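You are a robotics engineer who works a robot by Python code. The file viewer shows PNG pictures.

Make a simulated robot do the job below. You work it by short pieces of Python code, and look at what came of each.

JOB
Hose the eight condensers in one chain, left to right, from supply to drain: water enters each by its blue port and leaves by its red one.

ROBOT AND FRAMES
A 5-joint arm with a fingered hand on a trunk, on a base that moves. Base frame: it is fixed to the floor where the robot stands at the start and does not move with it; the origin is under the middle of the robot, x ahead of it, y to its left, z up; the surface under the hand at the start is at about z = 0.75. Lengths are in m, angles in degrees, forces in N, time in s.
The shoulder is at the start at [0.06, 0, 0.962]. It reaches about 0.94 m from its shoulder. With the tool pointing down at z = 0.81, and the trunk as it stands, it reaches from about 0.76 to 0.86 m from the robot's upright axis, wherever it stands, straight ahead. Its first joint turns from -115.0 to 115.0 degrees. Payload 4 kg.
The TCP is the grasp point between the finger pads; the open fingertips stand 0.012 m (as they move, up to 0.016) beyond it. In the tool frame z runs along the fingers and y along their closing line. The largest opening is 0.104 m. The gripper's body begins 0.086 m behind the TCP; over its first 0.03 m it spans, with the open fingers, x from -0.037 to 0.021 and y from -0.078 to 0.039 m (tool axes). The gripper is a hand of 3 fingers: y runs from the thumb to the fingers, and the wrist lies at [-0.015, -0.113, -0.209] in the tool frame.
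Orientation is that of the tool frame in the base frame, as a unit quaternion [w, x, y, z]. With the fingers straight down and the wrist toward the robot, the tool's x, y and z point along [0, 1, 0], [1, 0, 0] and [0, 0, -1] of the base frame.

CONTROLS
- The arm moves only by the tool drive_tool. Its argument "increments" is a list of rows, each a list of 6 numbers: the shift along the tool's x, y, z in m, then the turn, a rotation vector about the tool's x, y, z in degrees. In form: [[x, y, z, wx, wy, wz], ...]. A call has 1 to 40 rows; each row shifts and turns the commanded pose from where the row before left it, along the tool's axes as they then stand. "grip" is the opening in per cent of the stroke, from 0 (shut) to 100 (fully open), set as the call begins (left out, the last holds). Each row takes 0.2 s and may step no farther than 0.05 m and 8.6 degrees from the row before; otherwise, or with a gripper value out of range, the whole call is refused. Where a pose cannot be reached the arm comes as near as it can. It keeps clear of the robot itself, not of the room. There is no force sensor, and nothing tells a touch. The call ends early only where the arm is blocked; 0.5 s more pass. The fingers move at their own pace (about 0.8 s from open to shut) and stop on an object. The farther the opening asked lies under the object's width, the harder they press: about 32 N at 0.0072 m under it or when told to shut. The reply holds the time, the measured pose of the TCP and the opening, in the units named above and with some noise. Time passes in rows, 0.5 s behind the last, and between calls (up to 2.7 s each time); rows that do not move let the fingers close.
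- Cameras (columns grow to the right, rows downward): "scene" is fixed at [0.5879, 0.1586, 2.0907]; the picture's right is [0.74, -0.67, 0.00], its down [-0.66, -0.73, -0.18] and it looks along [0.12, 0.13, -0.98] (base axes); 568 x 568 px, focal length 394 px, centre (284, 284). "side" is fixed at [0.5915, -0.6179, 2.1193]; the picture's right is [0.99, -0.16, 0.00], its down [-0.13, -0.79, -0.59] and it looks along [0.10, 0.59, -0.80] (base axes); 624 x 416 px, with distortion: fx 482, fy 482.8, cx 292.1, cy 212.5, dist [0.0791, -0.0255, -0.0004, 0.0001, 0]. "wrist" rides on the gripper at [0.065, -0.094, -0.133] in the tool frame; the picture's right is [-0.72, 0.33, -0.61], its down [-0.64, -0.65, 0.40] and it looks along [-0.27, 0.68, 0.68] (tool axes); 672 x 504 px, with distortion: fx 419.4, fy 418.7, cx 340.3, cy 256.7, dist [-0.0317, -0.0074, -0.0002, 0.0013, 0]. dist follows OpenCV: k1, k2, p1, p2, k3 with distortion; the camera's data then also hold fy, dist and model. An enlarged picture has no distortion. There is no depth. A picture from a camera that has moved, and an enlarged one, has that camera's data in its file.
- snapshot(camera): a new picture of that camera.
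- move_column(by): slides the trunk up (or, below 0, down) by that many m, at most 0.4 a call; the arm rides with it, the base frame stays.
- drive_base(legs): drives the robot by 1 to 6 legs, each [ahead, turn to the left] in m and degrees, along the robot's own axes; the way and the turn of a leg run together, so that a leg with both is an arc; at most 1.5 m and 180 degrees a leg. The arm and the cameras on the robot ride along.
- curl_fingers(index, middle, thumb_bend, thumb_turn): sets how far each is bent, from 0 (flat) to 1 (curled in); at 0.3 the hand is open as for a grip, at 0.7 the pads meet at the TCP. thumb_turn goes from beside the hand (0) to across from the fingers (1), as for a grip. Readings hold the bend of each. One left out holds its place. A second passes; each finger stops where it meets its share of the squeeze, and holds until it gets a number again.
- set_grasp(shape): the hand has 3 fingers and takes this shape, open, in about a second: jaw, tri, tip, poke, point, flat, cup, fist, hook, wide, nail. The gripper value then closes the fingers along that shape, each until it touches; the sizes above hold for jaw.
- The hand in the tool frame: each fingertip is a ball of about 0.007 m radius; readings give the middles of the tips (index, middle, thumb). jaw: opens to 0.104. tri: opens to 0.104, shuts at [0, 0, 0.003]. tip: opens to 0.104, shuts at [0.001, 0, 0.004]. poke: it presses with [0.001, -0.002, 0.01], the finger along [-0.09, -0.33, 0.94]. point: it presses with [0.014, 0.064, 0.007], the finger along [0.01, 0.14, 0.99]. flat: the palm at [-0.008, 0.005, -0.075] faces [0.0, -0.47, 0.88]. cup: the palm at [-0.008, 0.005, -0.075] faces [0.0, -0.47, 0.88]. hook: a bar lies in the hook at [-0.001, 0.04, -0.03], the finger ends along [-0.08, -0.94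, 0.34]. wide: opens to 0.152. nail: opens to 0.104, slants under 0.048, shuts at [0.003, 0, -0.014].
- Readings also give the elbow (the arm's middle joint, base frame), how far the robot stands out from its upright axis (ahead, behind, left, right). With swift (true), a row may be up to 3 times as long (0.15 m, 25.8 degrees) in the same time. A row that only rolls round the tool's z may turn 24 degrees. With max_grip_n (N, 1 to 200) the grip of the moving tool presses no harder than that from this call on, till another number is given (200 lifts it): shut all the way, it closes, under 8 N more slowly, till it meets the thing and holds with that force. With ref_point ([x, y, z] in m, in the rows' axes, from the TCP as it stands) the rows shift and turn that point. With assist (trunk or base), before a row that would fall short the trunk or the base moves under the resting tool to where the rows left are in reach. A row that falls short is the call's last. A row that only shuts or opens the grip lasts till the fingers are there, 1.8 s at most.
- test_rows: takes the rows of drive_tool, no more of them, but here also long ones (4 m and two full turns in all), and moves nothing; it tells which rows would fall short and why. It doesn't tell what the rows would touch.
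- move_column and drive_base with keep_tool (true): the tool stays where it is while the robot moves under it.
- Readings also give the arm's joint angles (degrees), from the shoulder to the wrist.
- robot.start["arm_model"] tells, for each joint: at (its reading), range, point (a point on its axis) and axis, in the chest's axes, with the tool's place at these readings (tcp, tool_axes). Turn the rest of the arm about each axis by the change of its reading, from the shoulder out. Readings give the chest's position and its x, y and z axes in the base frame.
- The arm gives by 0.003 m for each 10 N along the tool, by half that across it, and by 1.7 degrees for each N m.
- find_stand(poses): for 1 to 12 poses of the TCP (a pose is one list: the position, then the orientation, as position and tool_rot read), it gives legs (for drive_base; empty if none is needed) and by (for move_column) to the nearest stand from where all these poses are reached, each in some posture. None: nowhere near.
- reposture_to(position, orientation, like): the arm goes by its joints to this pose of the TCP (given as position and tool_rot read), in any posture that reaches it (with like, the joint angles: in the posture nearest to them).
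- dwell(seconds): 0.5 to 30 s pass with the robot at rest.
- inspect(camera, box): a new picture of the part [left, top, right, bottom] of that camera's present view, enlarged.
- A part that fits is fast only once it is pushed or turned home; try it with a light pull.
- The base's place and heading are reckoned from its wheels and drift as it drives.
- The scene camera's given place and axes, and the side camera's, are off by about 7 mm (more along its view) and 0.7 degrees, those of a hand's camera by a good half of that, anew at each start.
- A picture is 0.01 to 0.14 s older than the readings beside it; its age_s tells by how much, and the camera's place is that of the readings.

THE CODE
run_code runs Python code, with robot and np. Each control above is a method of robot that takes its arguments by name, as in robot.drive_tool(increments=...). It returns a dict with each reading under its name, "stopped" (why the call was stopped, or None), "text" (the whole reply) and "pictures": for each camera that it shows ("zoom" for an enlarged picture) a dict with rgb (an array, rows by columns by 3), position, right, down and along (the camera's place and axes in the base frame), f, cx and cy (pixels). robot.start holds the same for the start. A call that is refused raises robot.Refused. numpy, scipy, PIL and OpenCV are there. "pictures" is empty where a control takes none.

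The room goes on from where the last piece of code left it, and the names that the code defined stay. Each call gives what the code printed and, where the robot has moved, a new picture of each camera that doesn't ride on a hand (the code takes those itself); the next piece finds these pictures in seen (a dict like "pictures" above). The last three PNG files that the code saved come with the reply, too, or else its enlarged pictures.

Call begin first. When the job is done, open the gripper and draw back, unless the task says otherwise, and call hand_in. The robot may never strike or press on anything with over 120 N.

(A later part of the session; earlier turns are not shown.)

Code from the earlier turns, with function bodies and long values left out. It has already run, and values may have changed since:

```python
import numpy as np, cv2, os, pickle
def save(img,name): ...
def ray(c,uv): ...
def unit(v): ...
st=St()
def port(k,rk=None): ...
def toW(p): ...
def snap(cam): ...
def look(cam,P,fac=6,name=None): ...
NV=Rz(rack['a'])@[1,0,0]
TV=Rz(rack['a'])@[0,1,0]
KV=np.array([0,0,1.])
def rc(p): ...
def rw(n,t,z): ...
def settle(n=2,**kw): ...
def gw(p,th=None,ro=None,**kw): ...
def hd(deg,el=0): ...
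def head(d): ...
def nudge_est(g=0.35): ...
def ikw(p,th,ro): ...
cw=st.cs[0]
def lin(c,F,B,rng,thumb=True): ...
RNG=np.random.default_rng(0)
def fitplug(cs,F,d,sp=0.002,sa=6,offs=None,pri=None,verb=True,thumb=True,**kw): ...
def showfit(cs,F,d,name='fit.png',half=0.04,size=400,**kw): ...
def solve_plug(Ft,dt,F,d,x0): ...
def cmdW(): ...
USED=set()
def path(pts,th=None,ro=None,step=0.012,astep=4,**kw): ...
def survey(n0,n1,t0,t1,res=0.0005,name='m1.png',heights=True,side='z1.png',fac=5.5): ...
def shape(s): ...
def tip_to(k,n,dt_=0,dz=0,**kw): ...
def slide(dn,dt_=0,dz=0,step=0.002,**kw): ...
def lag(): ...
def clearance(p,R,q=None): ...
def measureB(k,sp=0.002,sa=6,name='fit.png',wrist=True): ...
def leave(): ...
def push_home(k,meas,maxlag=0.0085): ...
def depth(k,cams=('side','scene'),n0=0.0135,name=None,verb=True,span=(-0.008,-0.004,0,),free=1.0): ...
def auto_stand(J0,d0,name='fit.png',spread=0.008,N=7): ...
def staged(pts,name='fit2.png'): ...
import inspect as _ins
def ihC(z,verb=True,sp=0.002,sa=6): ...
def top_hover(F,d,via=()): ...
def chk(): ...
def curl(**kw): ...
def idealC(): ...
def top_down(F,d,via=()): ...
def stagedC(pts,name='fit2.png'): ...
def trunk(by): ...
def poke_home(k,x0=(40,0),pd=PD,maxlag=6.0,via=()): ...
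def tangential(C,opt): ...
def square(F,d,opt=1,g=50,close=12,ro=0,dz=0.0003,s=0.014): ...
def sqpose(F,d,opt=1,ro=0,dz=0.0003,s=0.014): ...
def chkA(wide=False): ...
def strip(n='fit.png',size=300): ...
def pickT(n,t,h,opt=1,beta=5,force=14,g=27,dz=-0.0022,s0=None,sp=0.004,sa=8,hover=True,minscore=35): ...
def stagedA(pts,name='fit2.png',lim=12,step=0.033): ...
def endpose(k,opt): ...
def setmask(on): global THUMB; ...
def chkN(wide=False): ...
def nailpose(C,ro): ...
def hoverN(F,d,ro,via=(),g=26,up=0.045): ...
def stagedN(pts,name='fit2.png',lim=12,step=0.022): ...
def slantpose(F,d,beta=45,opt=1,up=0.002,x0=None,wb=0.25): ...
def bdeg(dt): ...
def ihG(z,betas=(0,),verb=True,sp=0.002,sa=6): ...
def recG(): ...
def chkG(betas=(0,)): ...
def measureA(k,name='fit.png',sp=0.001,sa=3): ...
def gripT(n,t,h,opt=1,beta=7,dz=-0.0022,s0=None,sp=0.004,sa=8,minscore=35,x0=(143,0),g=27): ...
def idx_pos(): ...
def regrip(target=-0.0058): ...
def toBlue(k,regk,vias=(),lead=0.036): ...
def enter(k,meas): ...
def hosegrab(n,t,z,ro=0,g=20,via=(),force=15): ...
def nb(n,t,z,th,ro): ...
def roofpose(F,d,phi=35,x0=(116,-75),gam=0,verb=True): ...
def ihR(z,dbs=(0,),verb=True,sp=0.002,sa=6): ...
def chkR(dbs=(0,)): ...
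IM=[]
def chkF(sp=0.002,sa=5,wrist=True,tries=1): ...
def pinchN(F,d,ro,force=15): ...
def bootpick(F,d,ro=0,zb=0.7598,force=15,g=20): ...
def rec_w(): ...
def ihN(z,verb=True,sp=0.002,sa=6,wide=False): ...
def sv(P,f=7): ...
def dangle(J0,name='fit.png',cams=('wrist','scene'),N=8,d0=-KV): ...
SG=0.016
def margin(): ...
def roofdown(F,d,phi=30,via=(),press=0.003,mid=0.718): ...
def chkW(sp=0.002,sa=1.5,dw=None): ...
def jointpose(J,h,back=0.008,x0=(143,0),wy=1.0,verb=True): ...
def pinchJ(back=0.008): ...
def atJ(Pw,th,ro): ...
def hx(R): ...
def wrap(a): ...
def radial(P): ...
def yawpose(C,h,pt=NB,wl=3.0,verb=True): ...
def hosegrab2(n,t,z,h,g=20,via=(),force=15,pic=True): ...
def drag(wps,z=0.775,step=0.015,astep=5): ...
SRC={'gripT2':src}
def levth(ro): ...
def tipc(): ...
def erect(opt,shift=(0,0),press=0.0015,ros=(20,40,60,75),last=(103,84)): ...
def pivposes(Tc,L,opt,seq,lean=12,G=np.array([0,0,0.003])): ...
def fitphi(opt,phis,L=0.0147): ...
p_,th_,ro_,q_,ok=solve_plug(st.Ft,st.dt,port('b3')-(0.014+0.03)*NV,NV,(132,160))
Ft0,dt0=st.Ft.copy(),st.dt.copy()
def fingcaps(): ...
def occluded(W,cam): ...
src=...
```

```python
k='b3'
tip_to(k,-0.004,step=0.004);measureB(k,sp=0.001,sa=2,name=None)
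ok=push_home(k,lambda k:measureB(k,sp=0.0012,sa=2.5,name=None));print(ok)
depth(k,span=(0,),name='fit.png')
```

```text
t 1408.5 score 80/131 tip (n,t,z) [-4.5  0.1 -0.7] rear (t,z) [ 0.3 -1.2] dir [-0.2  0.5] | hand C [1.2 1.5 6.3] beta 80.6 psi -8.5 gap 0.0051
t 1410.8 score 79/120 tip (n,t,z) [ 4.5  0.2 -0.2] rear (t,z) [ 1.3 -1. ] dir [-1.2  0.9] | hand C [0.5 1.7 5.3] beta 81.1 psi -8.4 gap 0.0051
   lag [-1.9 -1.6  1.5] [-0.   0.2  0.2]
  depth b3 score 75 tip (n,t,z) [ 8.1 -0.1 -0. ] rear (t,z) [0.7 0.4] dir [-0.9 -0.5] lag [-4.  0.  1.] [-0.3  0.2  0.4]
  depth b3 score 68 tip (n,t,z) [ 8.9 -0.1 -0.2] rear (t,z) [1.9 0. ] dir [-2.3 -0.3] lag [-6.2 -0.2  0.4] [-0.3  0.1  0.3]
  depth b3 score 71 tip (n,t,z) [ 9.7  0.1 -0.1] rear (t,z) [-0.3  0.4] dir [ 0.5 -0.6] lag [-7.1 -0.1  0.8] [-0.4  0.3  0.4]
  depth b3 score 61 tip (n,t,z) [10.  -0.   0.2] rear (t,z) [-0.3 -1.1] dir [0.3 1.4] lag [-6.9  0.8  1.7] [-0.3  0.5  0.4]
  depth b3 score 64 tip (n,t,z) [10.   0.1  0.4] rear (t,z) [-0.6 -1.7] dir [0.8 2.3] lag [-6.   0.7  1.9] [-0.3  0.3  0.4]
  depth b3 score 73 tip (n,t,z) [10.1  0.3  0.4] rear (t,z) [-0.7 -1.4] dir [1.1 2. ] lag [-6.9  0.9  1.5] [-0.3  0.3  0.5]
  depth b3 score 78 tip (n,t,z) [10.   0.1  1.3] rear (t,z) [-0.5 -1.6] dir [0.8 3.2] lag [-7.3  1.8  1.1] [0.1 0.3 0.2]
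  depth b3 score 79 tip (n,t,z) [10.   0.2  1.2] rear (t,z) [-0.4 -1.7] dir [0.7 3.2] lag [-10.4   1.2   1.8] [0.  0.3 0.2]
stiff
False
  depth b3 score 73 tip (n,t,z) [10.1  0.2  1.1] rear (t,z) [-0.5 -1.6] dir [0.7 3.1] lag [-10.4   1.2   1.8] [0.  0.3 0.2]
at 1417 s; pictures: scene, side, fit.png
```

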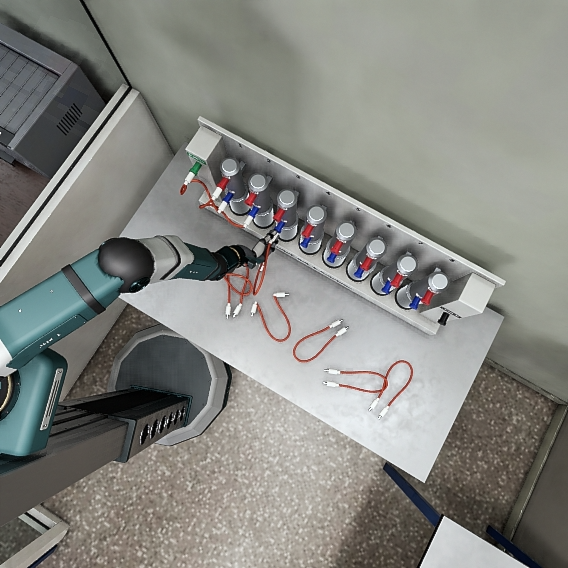

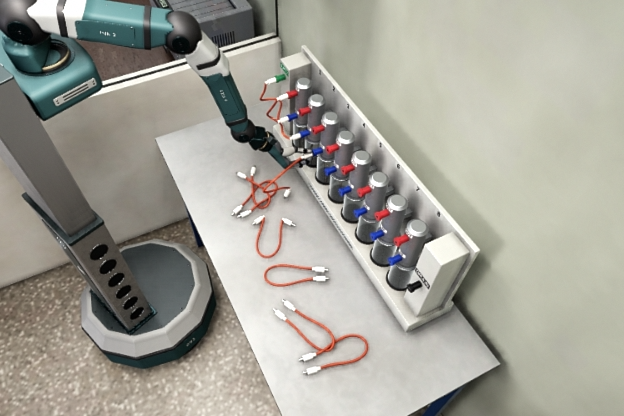

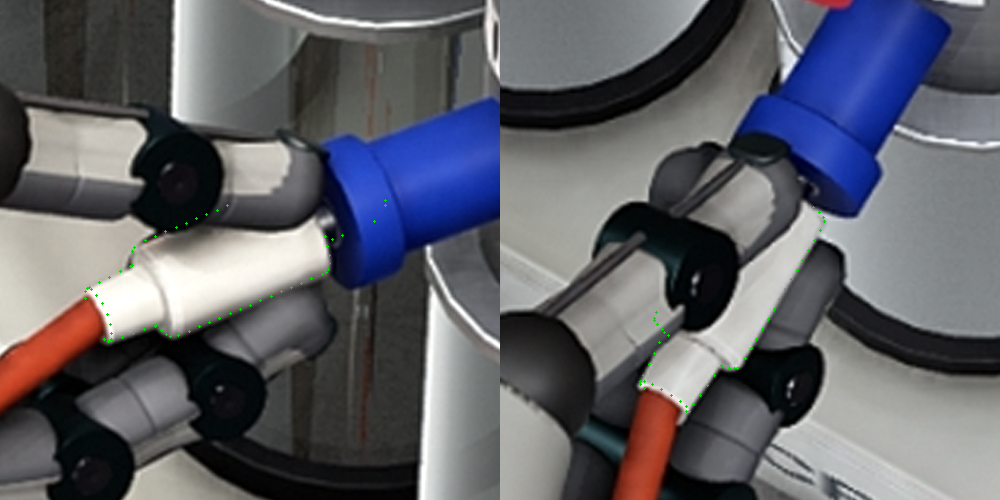

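```python
def shove(k,back=0.0325,bend=(0.69,0.69,0.70),maxlag=7.5):
    n=depth(k,span=(0,-0.003),verb=False);F,d=st.F,st.d;dt=np.array([0,-0.08,1.]);dt=unit(dt)
    p_,th_,ro_,q_,ok=solve_plug(np.array([-0.001,0.001,0.004])+back*dt,dt,F,NV,(st.cth,st.cro))
    gw(p_,th_,ro_,step=0.006,verb=False,max_grip_n=25);settle(1);nudge_est(0.5);gw(p_,step=0.003,verb=False)
    curl(index=bend[0],middle=bend[1],thumb_bend=bend[2])
    for i in range(8):
        slide(0.003 if n<0.0125 else 0.002,step=0.003);n=depth(k,span=(0,),n0=min(n+0.001,0.0138),verb=False);l=lag()[0];print('   %.1f'%(n*1e3),l,end='')
        if (n>0.0137 and l[0]<-5.5) or l[0]<-maxlag-1.5: break
    print();depth(k,span=(0,),n0=n,name='fit.png');slide(l[0]*1e-3*0.8,step=0.004);return n
slide(-0.008,step=0.003);curl(index=0.59,middle=0.59,thumb_bend=0.59);USED.add('b3')
m0=st.margin;st.margin=-0.02
try: shove('b3')
finally: st.margin=m0
```

```text
curl {'index': 0.59, 'middle': 0.59, 'thumb_bend': 0.59} [0.6, 0.58, 0.61, 1.0] [[6.3, 19.5, 3.8], [-11.0, 22.2, 5.5], [-1.4, -21.5, 3.6]] gap 0.0272 None
   curl {'index': 0.69, 'middle': 0.69, 'thumb_bend': 0.7} [0.7, 0.69, 0.68, 1.0] [[6.1, 6.9, 4.5], [-11.5, 7.9, 4.2], [-1.0, -10.3, 2.8]] gap 0.0037 None
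   10.0 [-2.5  0.2  1. ]   9.5 [-5.1  0.4  0.5]   12.3 [-6.4  0.6  0.1]   13.0 [-5.8 -0.5  0.7]   14.3 [-9.7  1.   0.4]
  depth b3 score 80 tip (n,t,z) [14.4 -0.4  0.4] rear (t,z) [ 0.7 -0.5] dir [-1.2  0.9] lag [-9.7  1.   0.4] [-0.4  0.2  0.2]
at 1430 s; pictures: scene, side, fit.png
```

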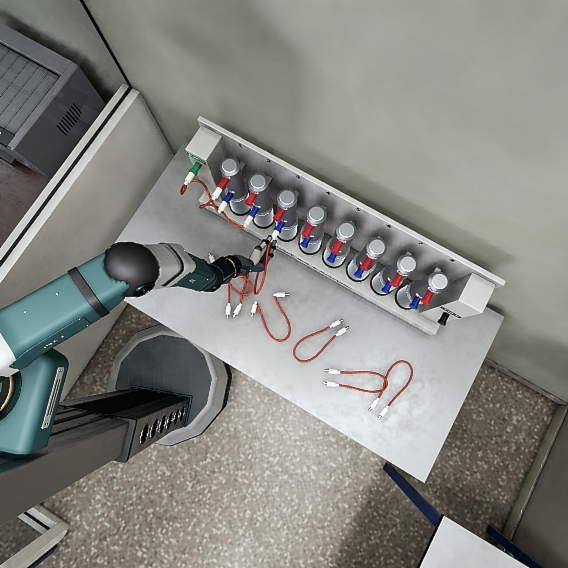

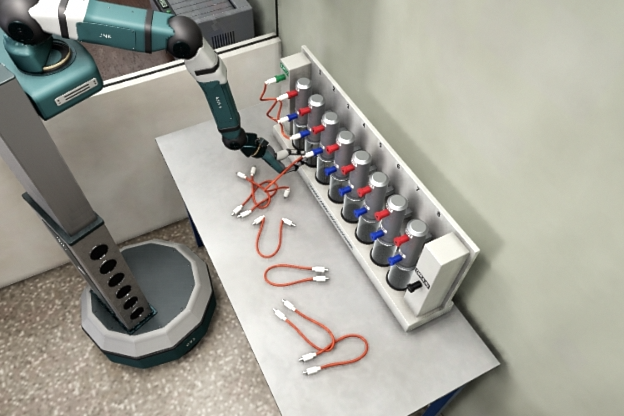

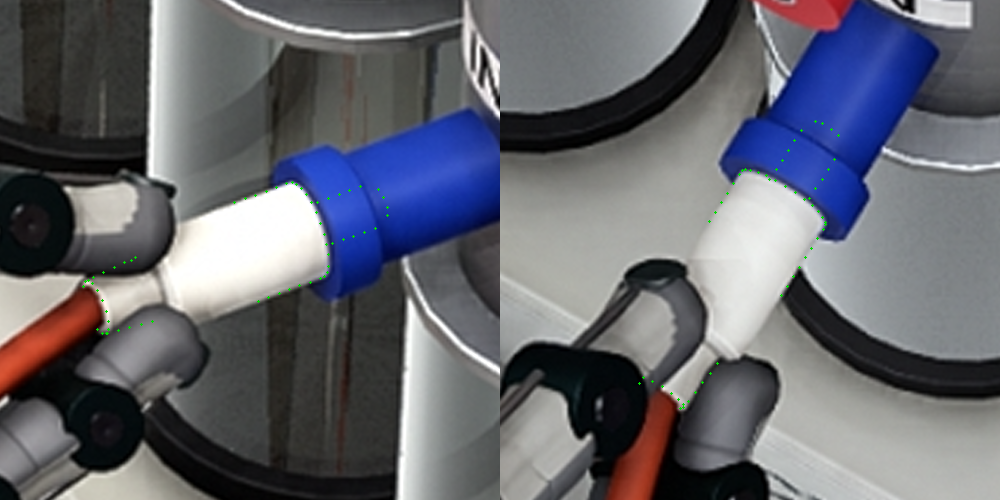

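```python
curl(index=0.55,middle=0.55,thumb_bend=0.55);p0=toW(st.cp)
m0=st.margin;st.margin=-0.02
try: path([p0-0.012*NV+0.008*TV,p0-0.03*NV+0.035*TV,p0-0.07*NV+0.06*TV+0.03*KV,p0-0.10*NV+0.12*TV+0.08*KV],step=0.012)
finally: st.margin=m0
depth('b3',span=(0,))
survey(-0.33,0.02,-0.50,-0.05,res=0.0005,name='m1.png',side=None)
save(look('side',rw(-0.12,-0.28,0.83),4)['rgb'],'z1.png')
```

```text
curl {'index': 0.55, 'middle': 0.55, 'thumb_bend': 0.55} [0.55, 0.55, 0.55, 1.0] [[6.3, 26.3, 4.1], [-11.3, 26.4, 3.7], [-4.5, -26.8, 2.4]] gap 0.0394 None
  depth b3 score 122 tip (n,t,z) [14.4 -0.7  1. ] rear (t,z) [ 0.9 -1.2] dir [-1.7  2.4] lag [-1.9 -0.4  1.6] [-0.2  0.2  0.1]
at 1435 s; pictures: scene, side, m1.png, z1.png
```

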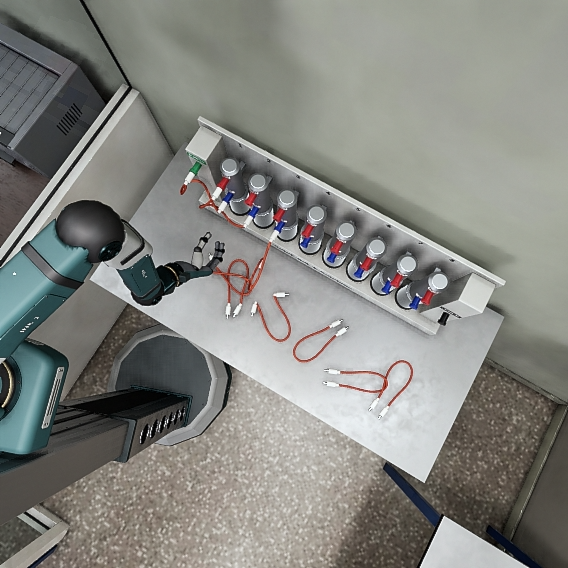

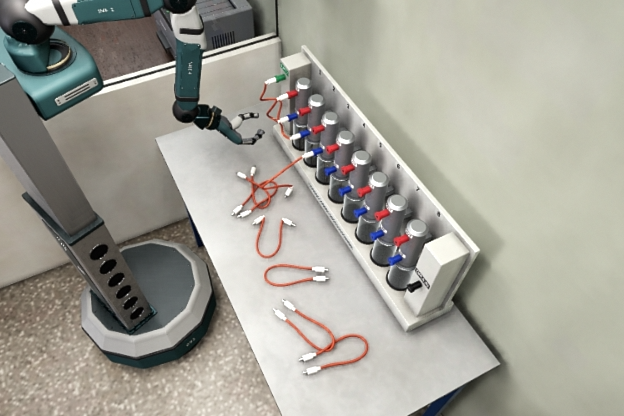

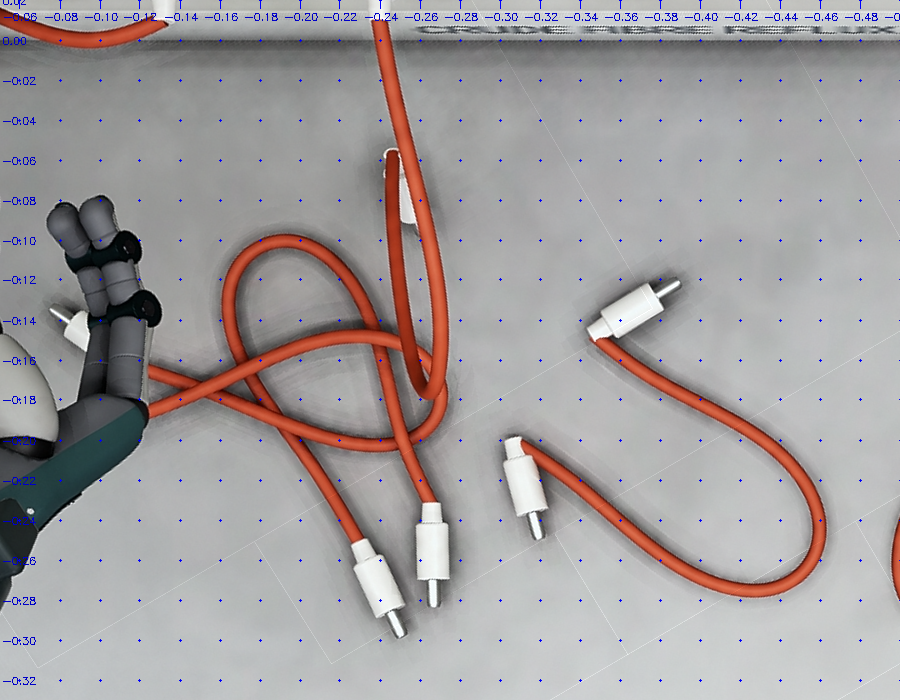

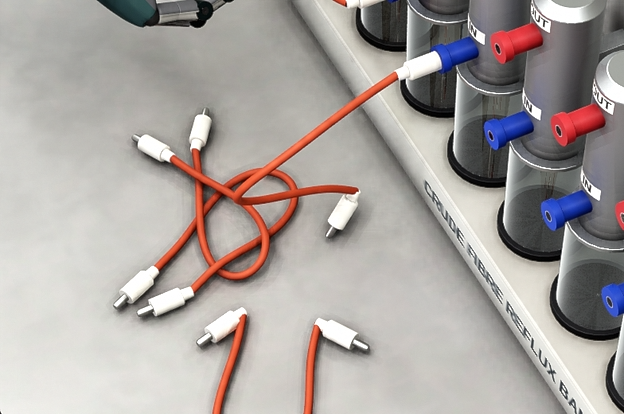

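```python
st.occ=False
F,d=auto_stand(rw(-0.066,-0.257,0.79),hd(180,-50));Fs,ds=F,d
print('J',rc(F-0.0375*d),'tip',rc(F+0.014*d))
cs=look('side',rw(-0.12,-0.27,0.85),5);cc=look('scene',rw(-0.12,-0.27,0.85),6)
save(np.hstack([cv2.resize(cs['rgb'],(852,568)),cc['rgb']]),'z1.png')
```

```text
score 96 [-0.0863 -0.2597  0.7677] (np.float64(154.4), np.float64(-67.8))
J [-0.0736 -0.2658  0.8024] tip [-0.0911 -0.2575  0.7547]
at 1435 s; pictures: fit.png, z1.png
```

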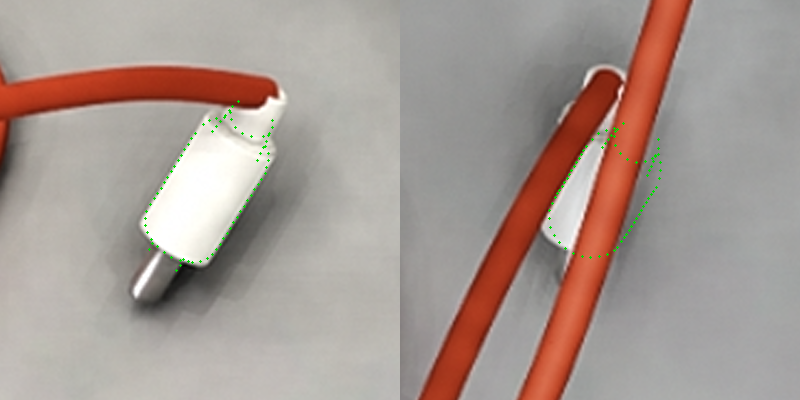

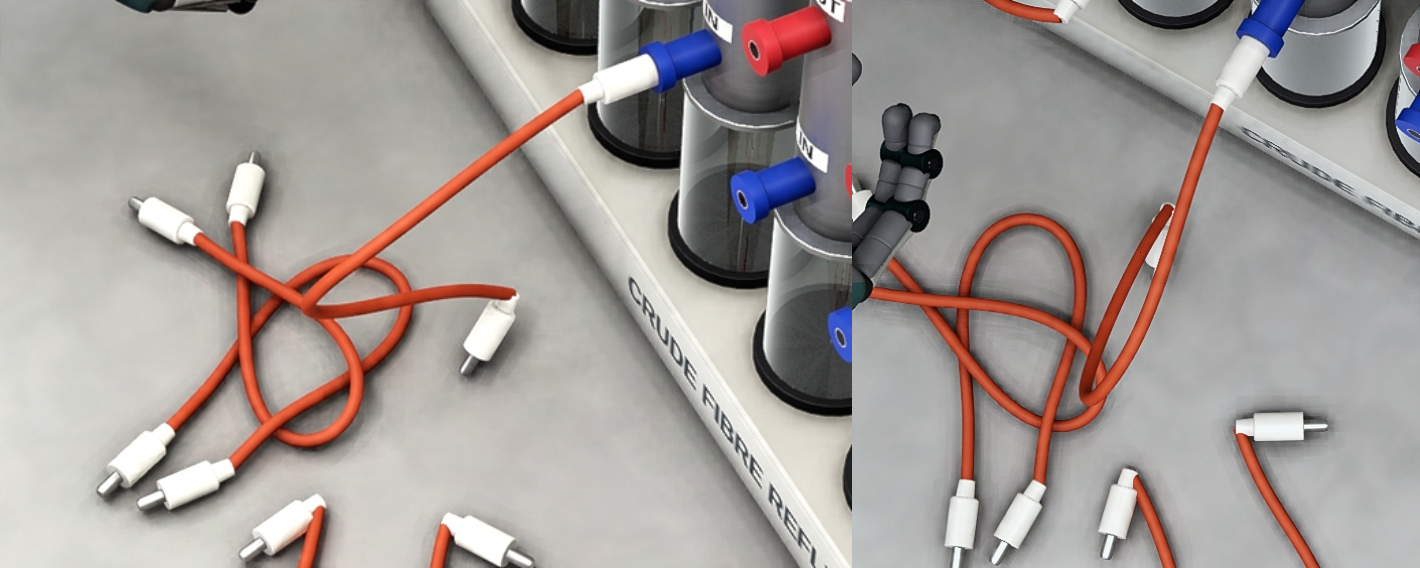

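```python
def tri(*obs):
    A=np.zeros((3,3));b=np.zeros(3);rs=[]
    for c,uv in obs:
        o,v=ray(c,uv);M=np.eye(3)-np.outer(v,v);A+=M;b+=M@o;rs.append((o,M))
    P=np.linalg.solve(A,b);print(rc(P),'miss mm',[round(float(np.linalg.norm(M@(P-o)))*1e3,1) for o,M in rs]);return P
k_=624/852
Jp=tri((cs,(516*k_,297*k_)),(cc,(1168-852,208)))
Tp=tri((cs,(465*k_,374*k_)),(cc,(1153-852,279)))
tri((cs,(308*k_,310*k_)),(cc,(1087-852,398)))
tri((cs,(584*k_,96*k_)),(cc,(1217-852,105)))
print(np.linalg.norm(Tp-Jp),head(unit(Tp-Jp)))
ds=unit(Tp-Jp);Fs=Jp+0.0375*ds
c2=[look(c,Fs-0.01*ds,7) for c in ('side','scene')]
Fs,ds=fitplug(c2,Fs,ds,0.001,3);showfit(c2,Fs,ds);print(rc(Fs),head(ds))
```

```text
[-0.0616 -0.2514  0.784 ] miss mm [0.9, 0.9]
[-0.0953 -0.2589  0.7466] miss mm [0.7, 0.7]
[-0.189  -0.2846  0.8806] miss mm [0.1, 0.1]
[-0.0357 -0.275   0.948 ] miss mm [0.5, 0.5]
0.05087967703075419 (np.float64(-167.5), np.float64(-47.2))
fit score [82.9, 1.5] offs [[0.0, -0.0], [-0.0, 0.0]]
[-0.0856 -0.2546  0.7574] (np.float64(-166.8), np.float64(-49.7))
at 1435 s; pictures: fit.png
```

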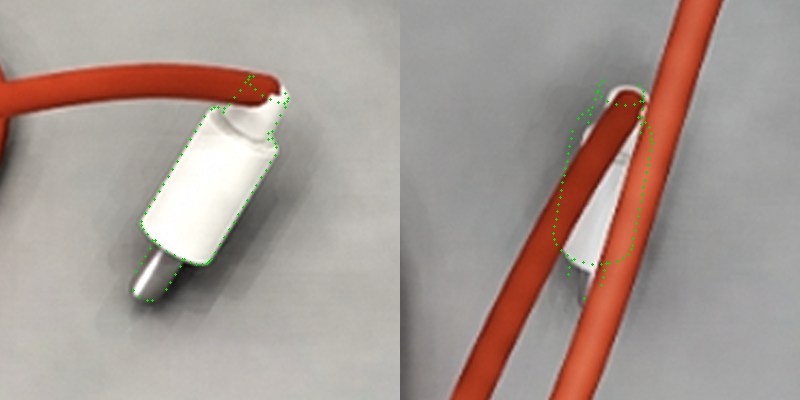

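```python
path([(rw(-0.19,-0.12,1.02),150,100),(rw(-0.17,-0.15,0.99),143,0)],step=0.025,astep=7)
trunk(-0.2);shape('jaw')
path([rw(-0.135,-0.235,0.93),rw(-0.135,-0.245,0.885)],step=0.02,grip=8)
ims=[]
for hs in ([185,200,215],[230,245]):
    path([rw(-0.024+0.11*np.cos(np.radians(h)),-0.276+0.11*np.sin(np.radians(h)),0.885) for h in hs],step=0.012)
    ims.append(look('side',rw(-0.1,-0.31,0.85),4)['rgb'])
path([rw(-0.135,-0.29,0.885),rw(-0.2,-0.2,0.95)],step=0.015)
ims.append(look('side',rw(-0.1,-0.31,0.85),4)['rgb'])
save(np.hstack(ims),'z1.png')
```

```text
trunk None 1.2734
t 1444.0 p [0.6319 0.5251 0.9927] err mm [ 0.4 -0.6  2.8] fk [ 0.1 -1.5  3.1] ang [-0.1  0.1  0.2] q [ 34.8  34.4 129.4 -20.8   0.2] gap 0.0394
at 1456 s; pictures: scene, side, z1.png
```

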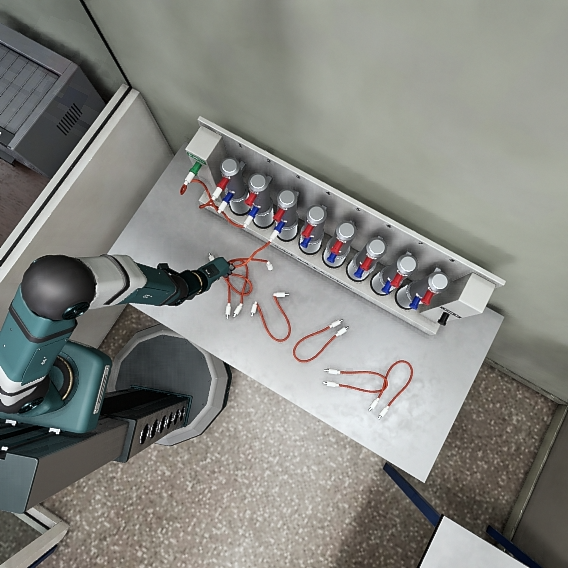

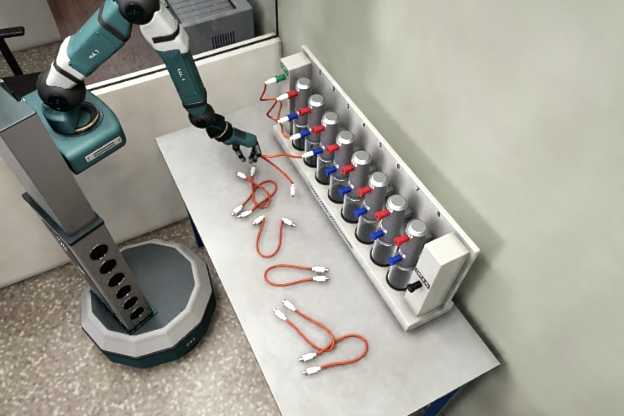

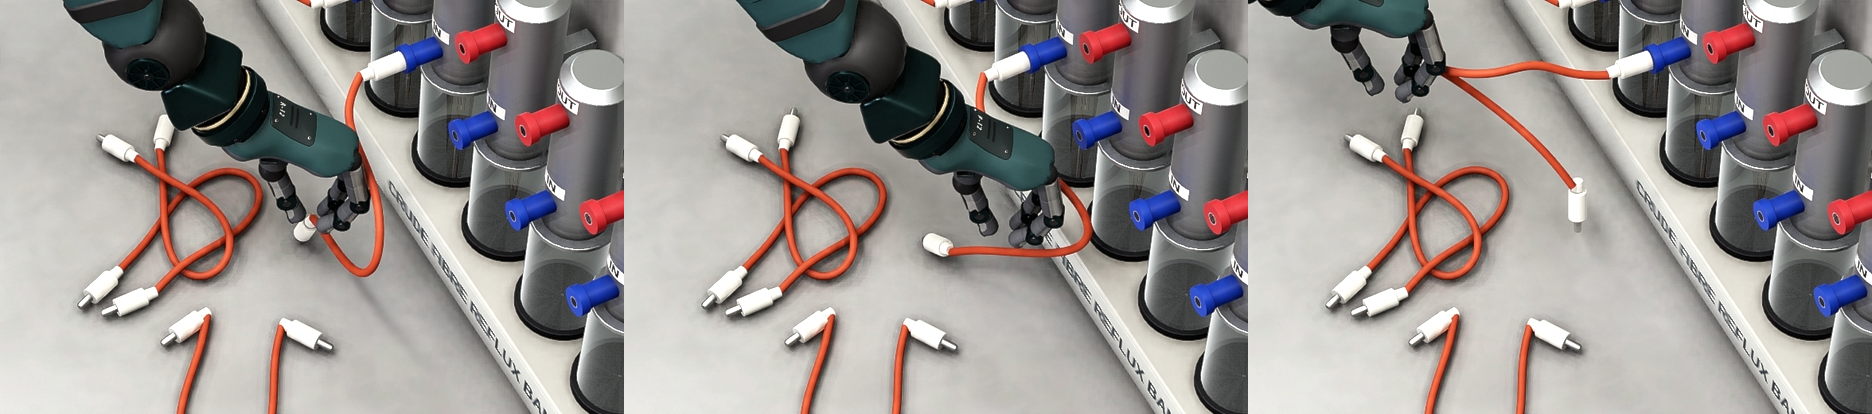

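```python
P=rw(-0.15,-0.22,0.9)
cs=look('side',P,5);cc=look('scene',P,6);w=snap('wrist')
save(np.hstack([cv2.resize(cs['rgb'],(756,504)),cv2.resize(cc['rgb'],(504,504)),w['rgb']]),'z1.png')
```

```text
at 1458 s; pictures: z1.png
```

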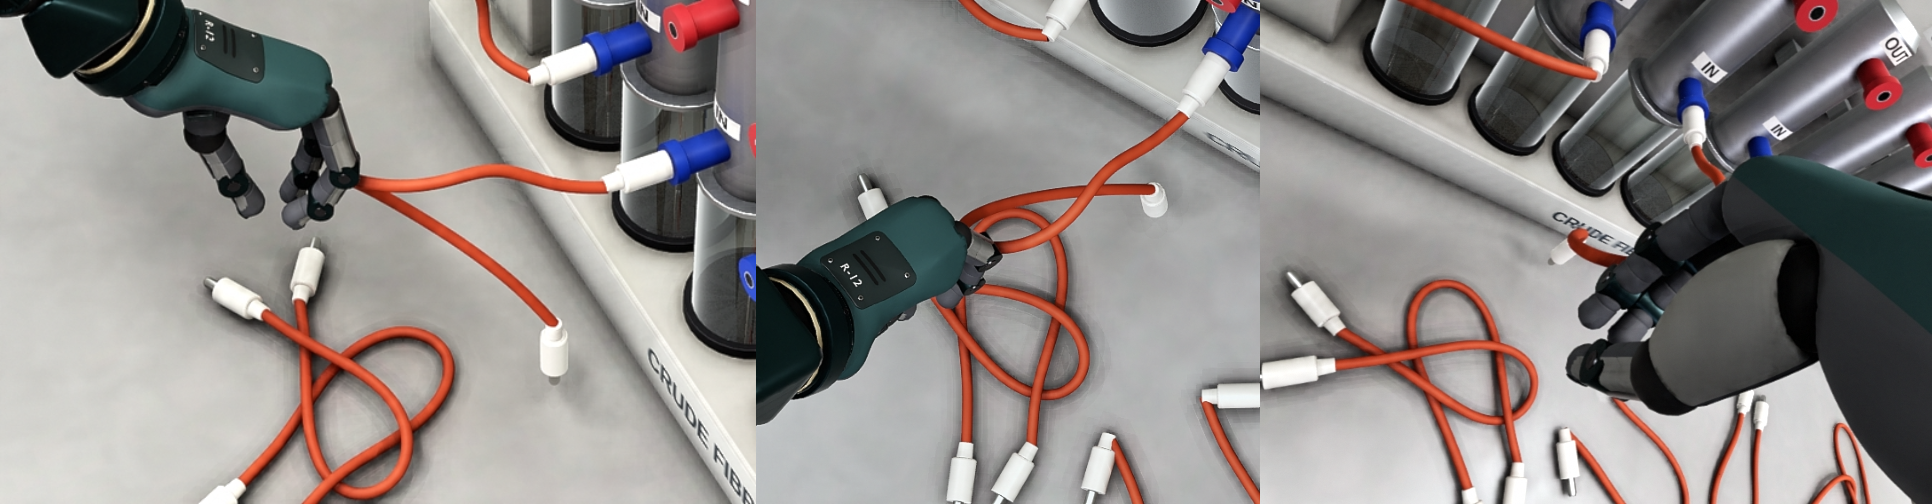

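```python
p,R=cmdW();P=p+R@np.array([0,0.035,-0.025])
cs=look('side',P,10);cc=look('scene',P,12);w=look('wrist',P,2.5)
save(np.hstack([cv2.resize(cs['rgb'],(756,504)),cv2.resize(cc['rgb'],(504,504)),w['rgb']]),'z1.png');print(st.tips*1e3,lag())
```

```text
Traceback (most recent call last):
  File "code216", line 3, in <module>
    save(np.hstack([cv2.resize(cs['rgb'],(756,504)),cv2.resize(cc['rgb'],(504,504)),w['rgb']]),'z1.png');print(st.tips*1e3,lag())
         ~~~~~~~~~^^^^^^^^^^^^^^^^^^^^^^^^^^^^^^^^^^^^^^^^^^^^^^^^^^^^^^^^^^^^^^^^^^^^^^^^^^^^
ValueError: all the input array dimensions except for the concatenation axis must match exactly, but along dimension 0, the array at index 0 has size 504 and the array at index 2 has size 506
at 1458 s; pictures: 2303_zoom.png, 2304_zoom.png, 2305_zoom.png
```

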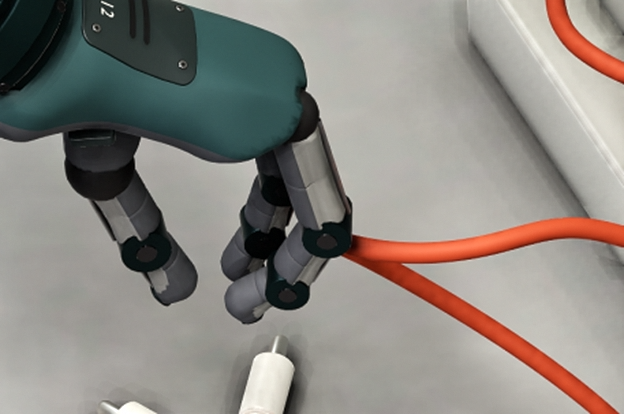

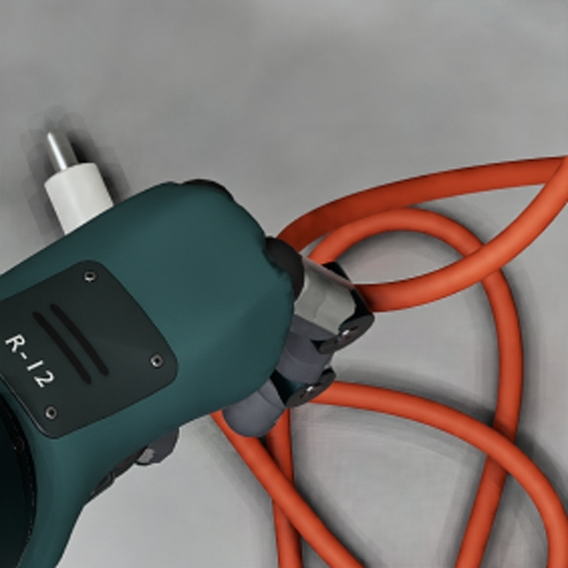

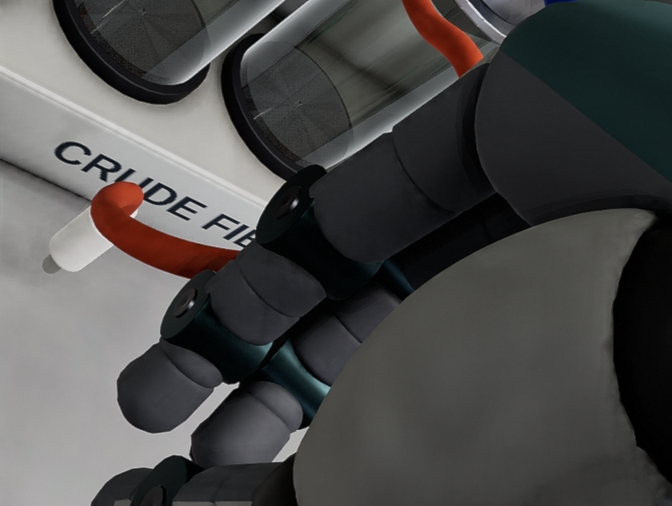

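```python
def views(P,fs=4.5,fc=6,wrist=True,name='z1.png',h=440):
    global cs,cc,cw
    cs=look('side',P,fs);cc=look('scene',P,fc);L=[cs,cc]
    if wrist: cw=snap('wrist');L.append(cw)
    save(np.hstack([cv2.resize(c['rgb'],(int(round(c['rgb'].shape[1]*h/c['rgb'].shape[0])),h)) for c in L]),name)
slide(0.015,-0.01,-0.01,step=0.01)
curl(index=0.5,middle=0.75)
views(rw(-0.13,-0.24,0.87))
```

```text
curl {'index': 0.5, 'middle': 0.75} [0.51, 0.75, 0.68, 1.0] [[5.9, 31.2, 4.4], [-10.4, -3.0, -4.3], [0.0, -12.4, 2.9]] gap 0.0283 None
at 1461 s; pictures: scene, side, z1.png
```

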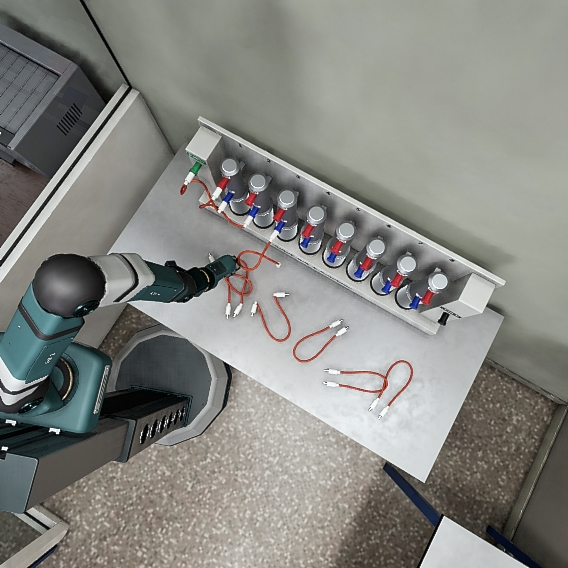

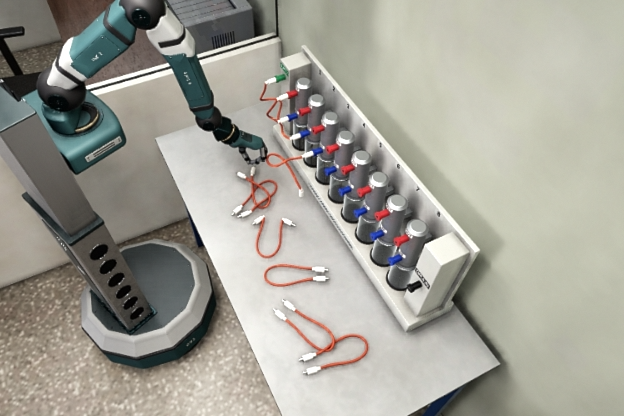

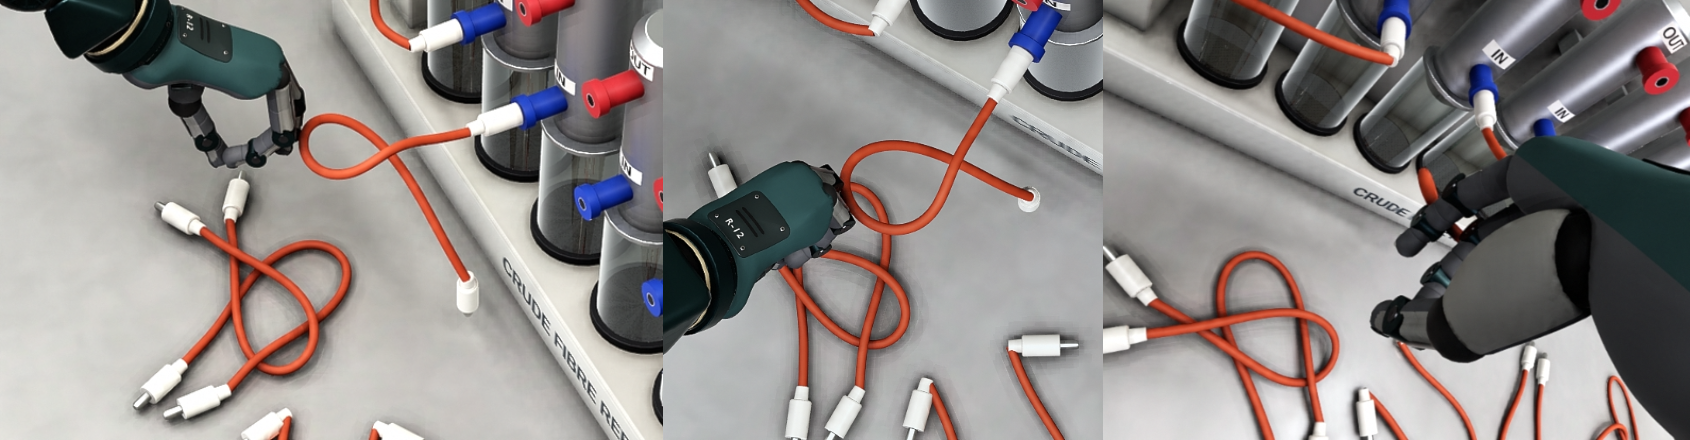

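```python
path([rw(-0.23,-0.17,0.95),rw(-0.25,-0.08,0.97)],step=0.012);settle(4)
views(rw(-0.11,-0.27,0.86))
```

```text
at 1466 s; pictures: scene, side, z1.png
```

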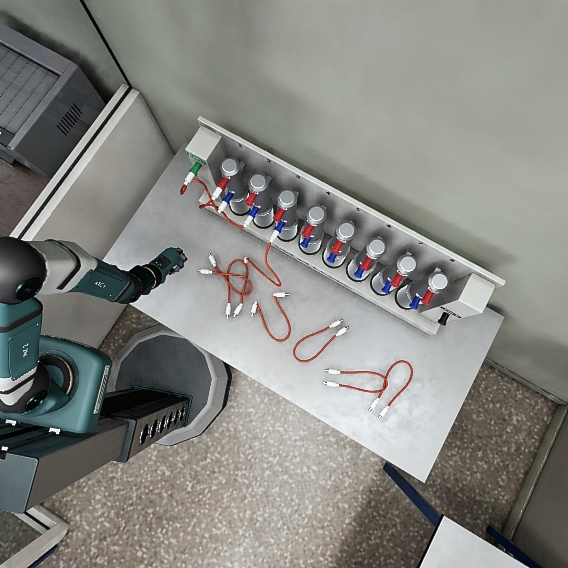

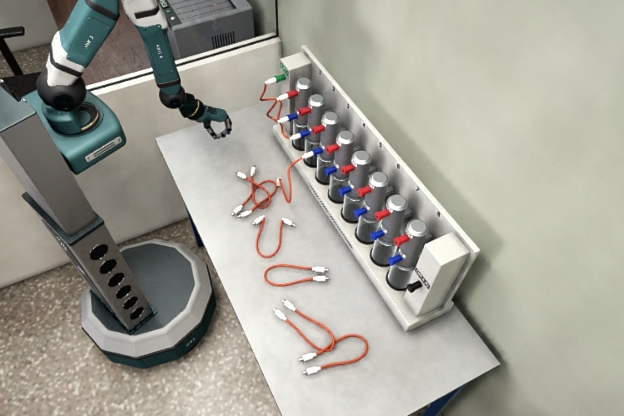

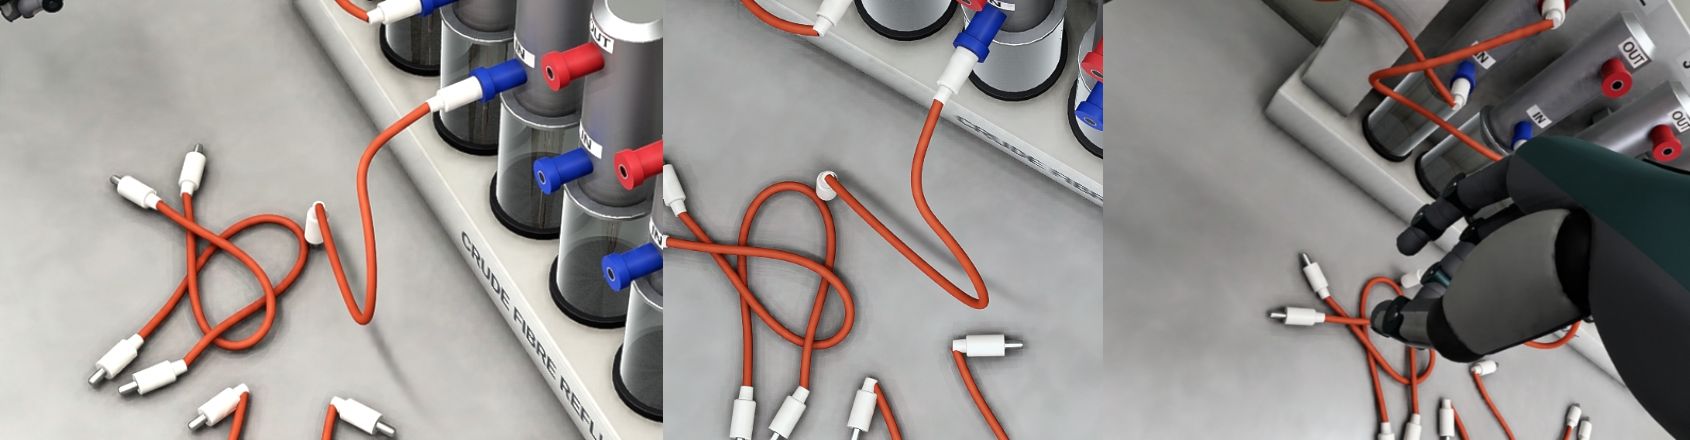

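```python
Jp=tri((cs,(320*624/663,205*624/663)),(cc,((829-663)*568/440,177*568/440)))
Fs,ds=auto_stand(Jp,unit(-KV-0.15*NV),spread=0.004)
print('J',rc(Fs-0.0375*ds),'tip',rc(Fs+0.014*ds))
gp,gth,gro,q_,ok=solve_plug(*idealC(),Fs,ds,(143,0));print(round(gth),round(gro),q_.round(),ok,clearance(gp,ikw(gp,gth,gro)[0],q_))
```

```text
[-0.0918 -0.2094  0.8035] miss mm [0.2, 0.2]
score 104 [-0.0947 -0.2045  0.765 ] (np.float64(120.9), np.float64(-83.0))
J [-0.0923 -0.2085  0.8022] tip [-0.0956 -0.203   0.7511]
149 8 [ 39.  73.   0.  92.   0. -16.   8.] True (0.0497, 'hand[-8, -30, -14]', 'table')
at 1466 s; pictures: fit.png
```

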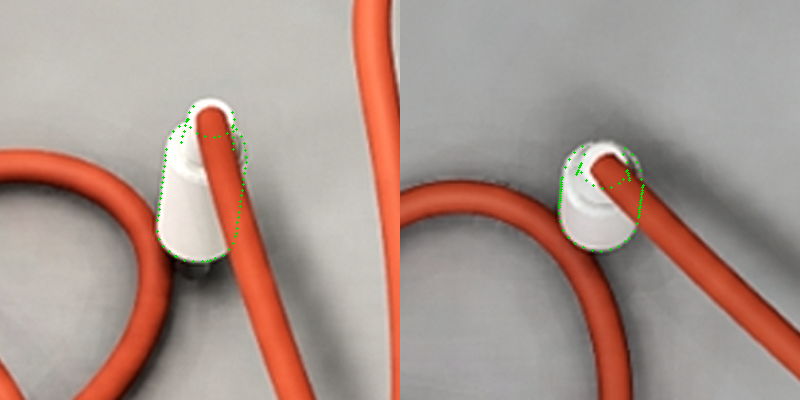

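```python
shape('jaw');setmask(True);st.occ=True;settle(1,grip=40,max_grip_n=20)
top_down(Fs,ds,via=[(rw(-0.18,-0.13,0.92),143,0)])
curl(index=0.645,middle=0.67,thumb_bend=0.635)
curl(index=0.67,middle=0.69,thumb_bend=0.74)
setmask(False)
def chkG(**kw):
    IM.clear();chkF(**kw);print('  ',margin());save(cv2.resize(np.hstack([IM[-1][i*260:(i+1)*260] for i in range(3)]),None,fx=1.4,fy=1.4),'fit.png')
st.dt=unit(np.array([-0.05,-0.12,1]));st.Ft=np.array([0.001,0.004,0.0045])+SG*st.dt
chkG(sp=0.0025,sa=6,tries=2)
```

```text
149 8 [ 39.  73.   0.  91.   0. -16.   8.] True (0.0497, 'hand[-8, -30, -14]', 'table')
wrist score 94 diff [ 0.8 -1.8 -0.2] depth 1.0 (np.float64(119.4), np.float64(-83.0))
  t 1476.3 score 60 C [-0.7 -1.6  2.8] tilt x -0.1 y 1.2 tips [[5.7, 21.0, 4.4], [-11.1, 21.3, 3.8], [0.3, -22.0, 3.2]] gap 0.0284
   curl {'index': 0.645, 'middle': 0.67, 'thumb_bend': 0.635} [0.64, 0.66, 0.63, 1.0] [[5.4, 15.7, 3.9], [-10.8, 12.8, 4.5], [0.7, -18.0, 2.4]] gap 0.0184 None
   curl {'index': 0.67, 'middle': 0.69, 'thumb_bend': 0.74} [0.59, 0.72, 0.72, 1.0] [[6.3, 19.0, 5.5], [-10.9, 2.3, 0.3], [3.0, -4.6, 2.7]] gap 0.0086 None
  t 1478.3 score 8/14 C [-0.7  5.   4.6] tilt x 4.9 y -4.7 [[6.3, 19.0, 5.5], [-10.9, 2.3, 0.3], [3.0, -4.6, 2.7]] 0.0086
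   inside 5.1 mm, to index 15.7 middle 10.2 thumb 10.4, middle ahead -4.7, pinch behind face 16.3
at 1478 s; pictures: scene, side, fit2.png, fit.png
```

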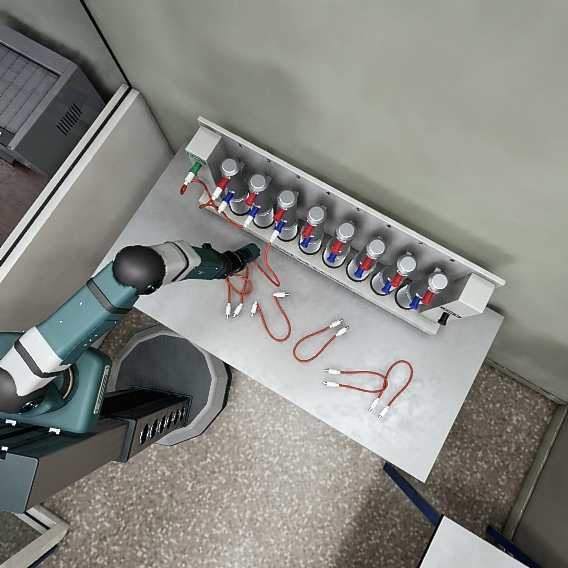

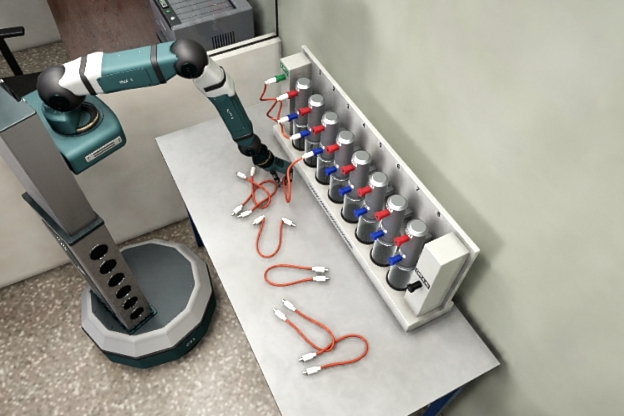

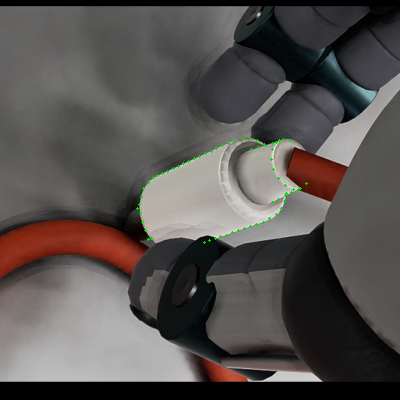

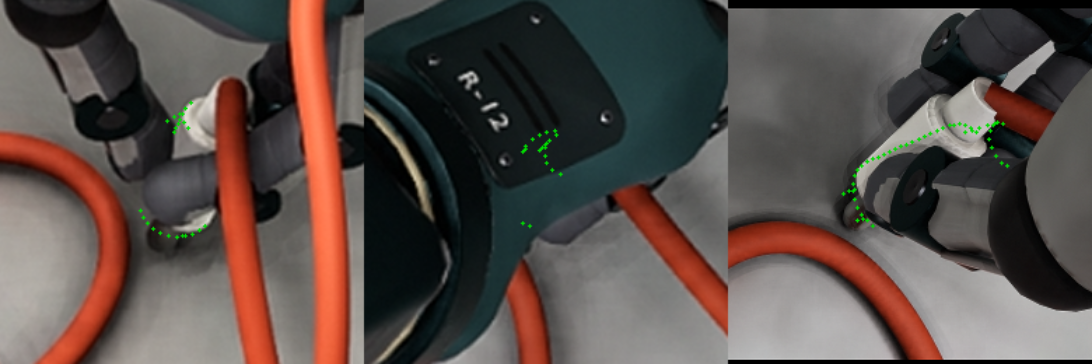

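```python
def fitW(C0=(0.003,0.007,0.0045),tx=-5,ty=-15,N=6,sp=0.002,sa=6,cams=('wrist',),name='fit.png'):
    p,R=cmdW();cs_=[look(c,p+R@np.array(C0),2.9 if c=='wrist' else 7) for c in cams];best=None
    for c in cs_:
        if c['name']=='wrist': c['wmin']=75
    for i in range(N):
        dt=unit(np.array([np.sin(np.radians(tx)),np.sin(np.radians(ty)),1])+RNG.normal(0,0.09,3)*(i>0));Ft=np.array(C0)+RNG.normal(0,0.002,3)*(i>0)+SG*dt
        F,d=fitplug(cs_,p+R@Ft,R@dt,sp,sa,verb=False,offs=[0.0005 if c['name']=='wrist' else 0.001 for c in cs_],thumb=False)
        if best is None or st.score>best[0]: best=(st.score,F,d)
    st.sw,F,d=best;st.F,st.d=F,d;st.Ft,st.dt=R.T@(F-p),R.T@d;showfit(cs_,F,d,name,size=450)
    print('score %.0f C'%st.sw,((st.Ft-SG*st.dt)*1e3).round(1),'tilt x %.1f y %.1f'%tuple(np.degrees(np.arcsin(st.dt[:2]))),'tip',rc(F+0.014*d),(st.tips*1e3).round(1).tolist());print('  ',margin())
fitW(cams=('wrist','side'))
```

```text
score 78 C [2.5 8.7 3.4] tilt x -6.6 y -13.9 tip [-0.0937 -0.2061  0.7521] [[6.3, 19.0, 5.5], [-10.9, 2.3, 0.3], [3.0, -4.6, 2.7]]
   inside 2.4 mm, to index 11.1 middle 15.2 thumb 13.1, middle ahead -0.7, pinch behind face 15.2
at 1478 s; pictures: fit.png
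```

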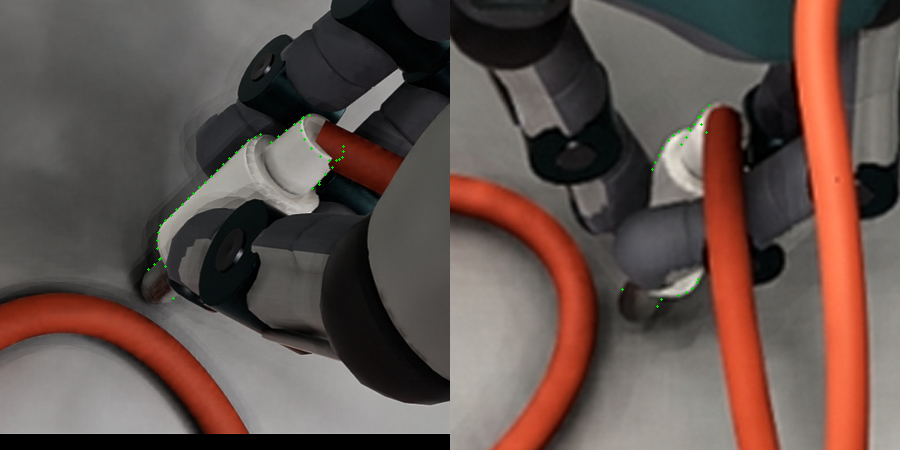

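```python
curl(middle=0.66,thumb_bend=0.61)
curl(index=0.66,middle=0.66)
fitW((-0.001,-0.001,0.0035),0,0,N=4,name='fit2.png')
p,R=cmdW();gw(p-0.003*R[:,1]+0.001*R[:,0],step=0.003,verb=False,max_grip_n=18)
curl(thumb_bend=0.73)
fitW((-0.001,0.002,0.0035),0,-8,N=4,cams=('wrist','side'))
```

```text
curl {'middle': 0.66, 'thumb_bend': 0.61} [0.58, 0.65, 0.61, 1.0] [[7.7, 19.7, 6.1], [-11.2, 12.2, 4.6], [1.5, -20.6, 3.1]] gap 0.0258 None
   curl {'index': 0.66, 'middle': 0.66} [0.65, 0.66, 0.61, 1.0] [[6.0, 13.1, 4.8], [-10.5, 12.0, 4.1], [1.5, -20.6, 3.1]] gap 0.0182 None
score 71 C [-0.5 -0.9  2.6] tilt x -1.9 y 4.7 tip [-0.0939 -0.2065  0.7518] [[6.0, 13.1, 4.8], [-10.5, 12.0, 4.1], [1.5, -20.6, 3.1]]
   inside 4.6 mm, to index 15.3 middle 16.2 thumb 19.8, middle ahead 1.9, pinch behind face 15.1
   curl {'thumb_bend': 0.73} [0.62, 0.63, 0.72, 1.0] [[6.3, 17.0, 5.1], [-12.3, 15.6, 4.8], [3.0, -2.9, 1.3]] gap 0.0054 None
score 69 C [-1.8  8.4  2.5] tilt x -0.4 y -7.1 tip [-0.0935 -0.2061  0.7521] [[6.3, 17.0, 5.1], [-12.3, 15.6, 4.8], [3.0, -2.9, 1.3]]
   inside 6.5 mm, to index 12.0 middle 12.9 thumb 12.3, middle ahead 0.6, pinch behind face 15.2
at 1482 s; pictures: scene, side, fit2.png, fit.png
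```

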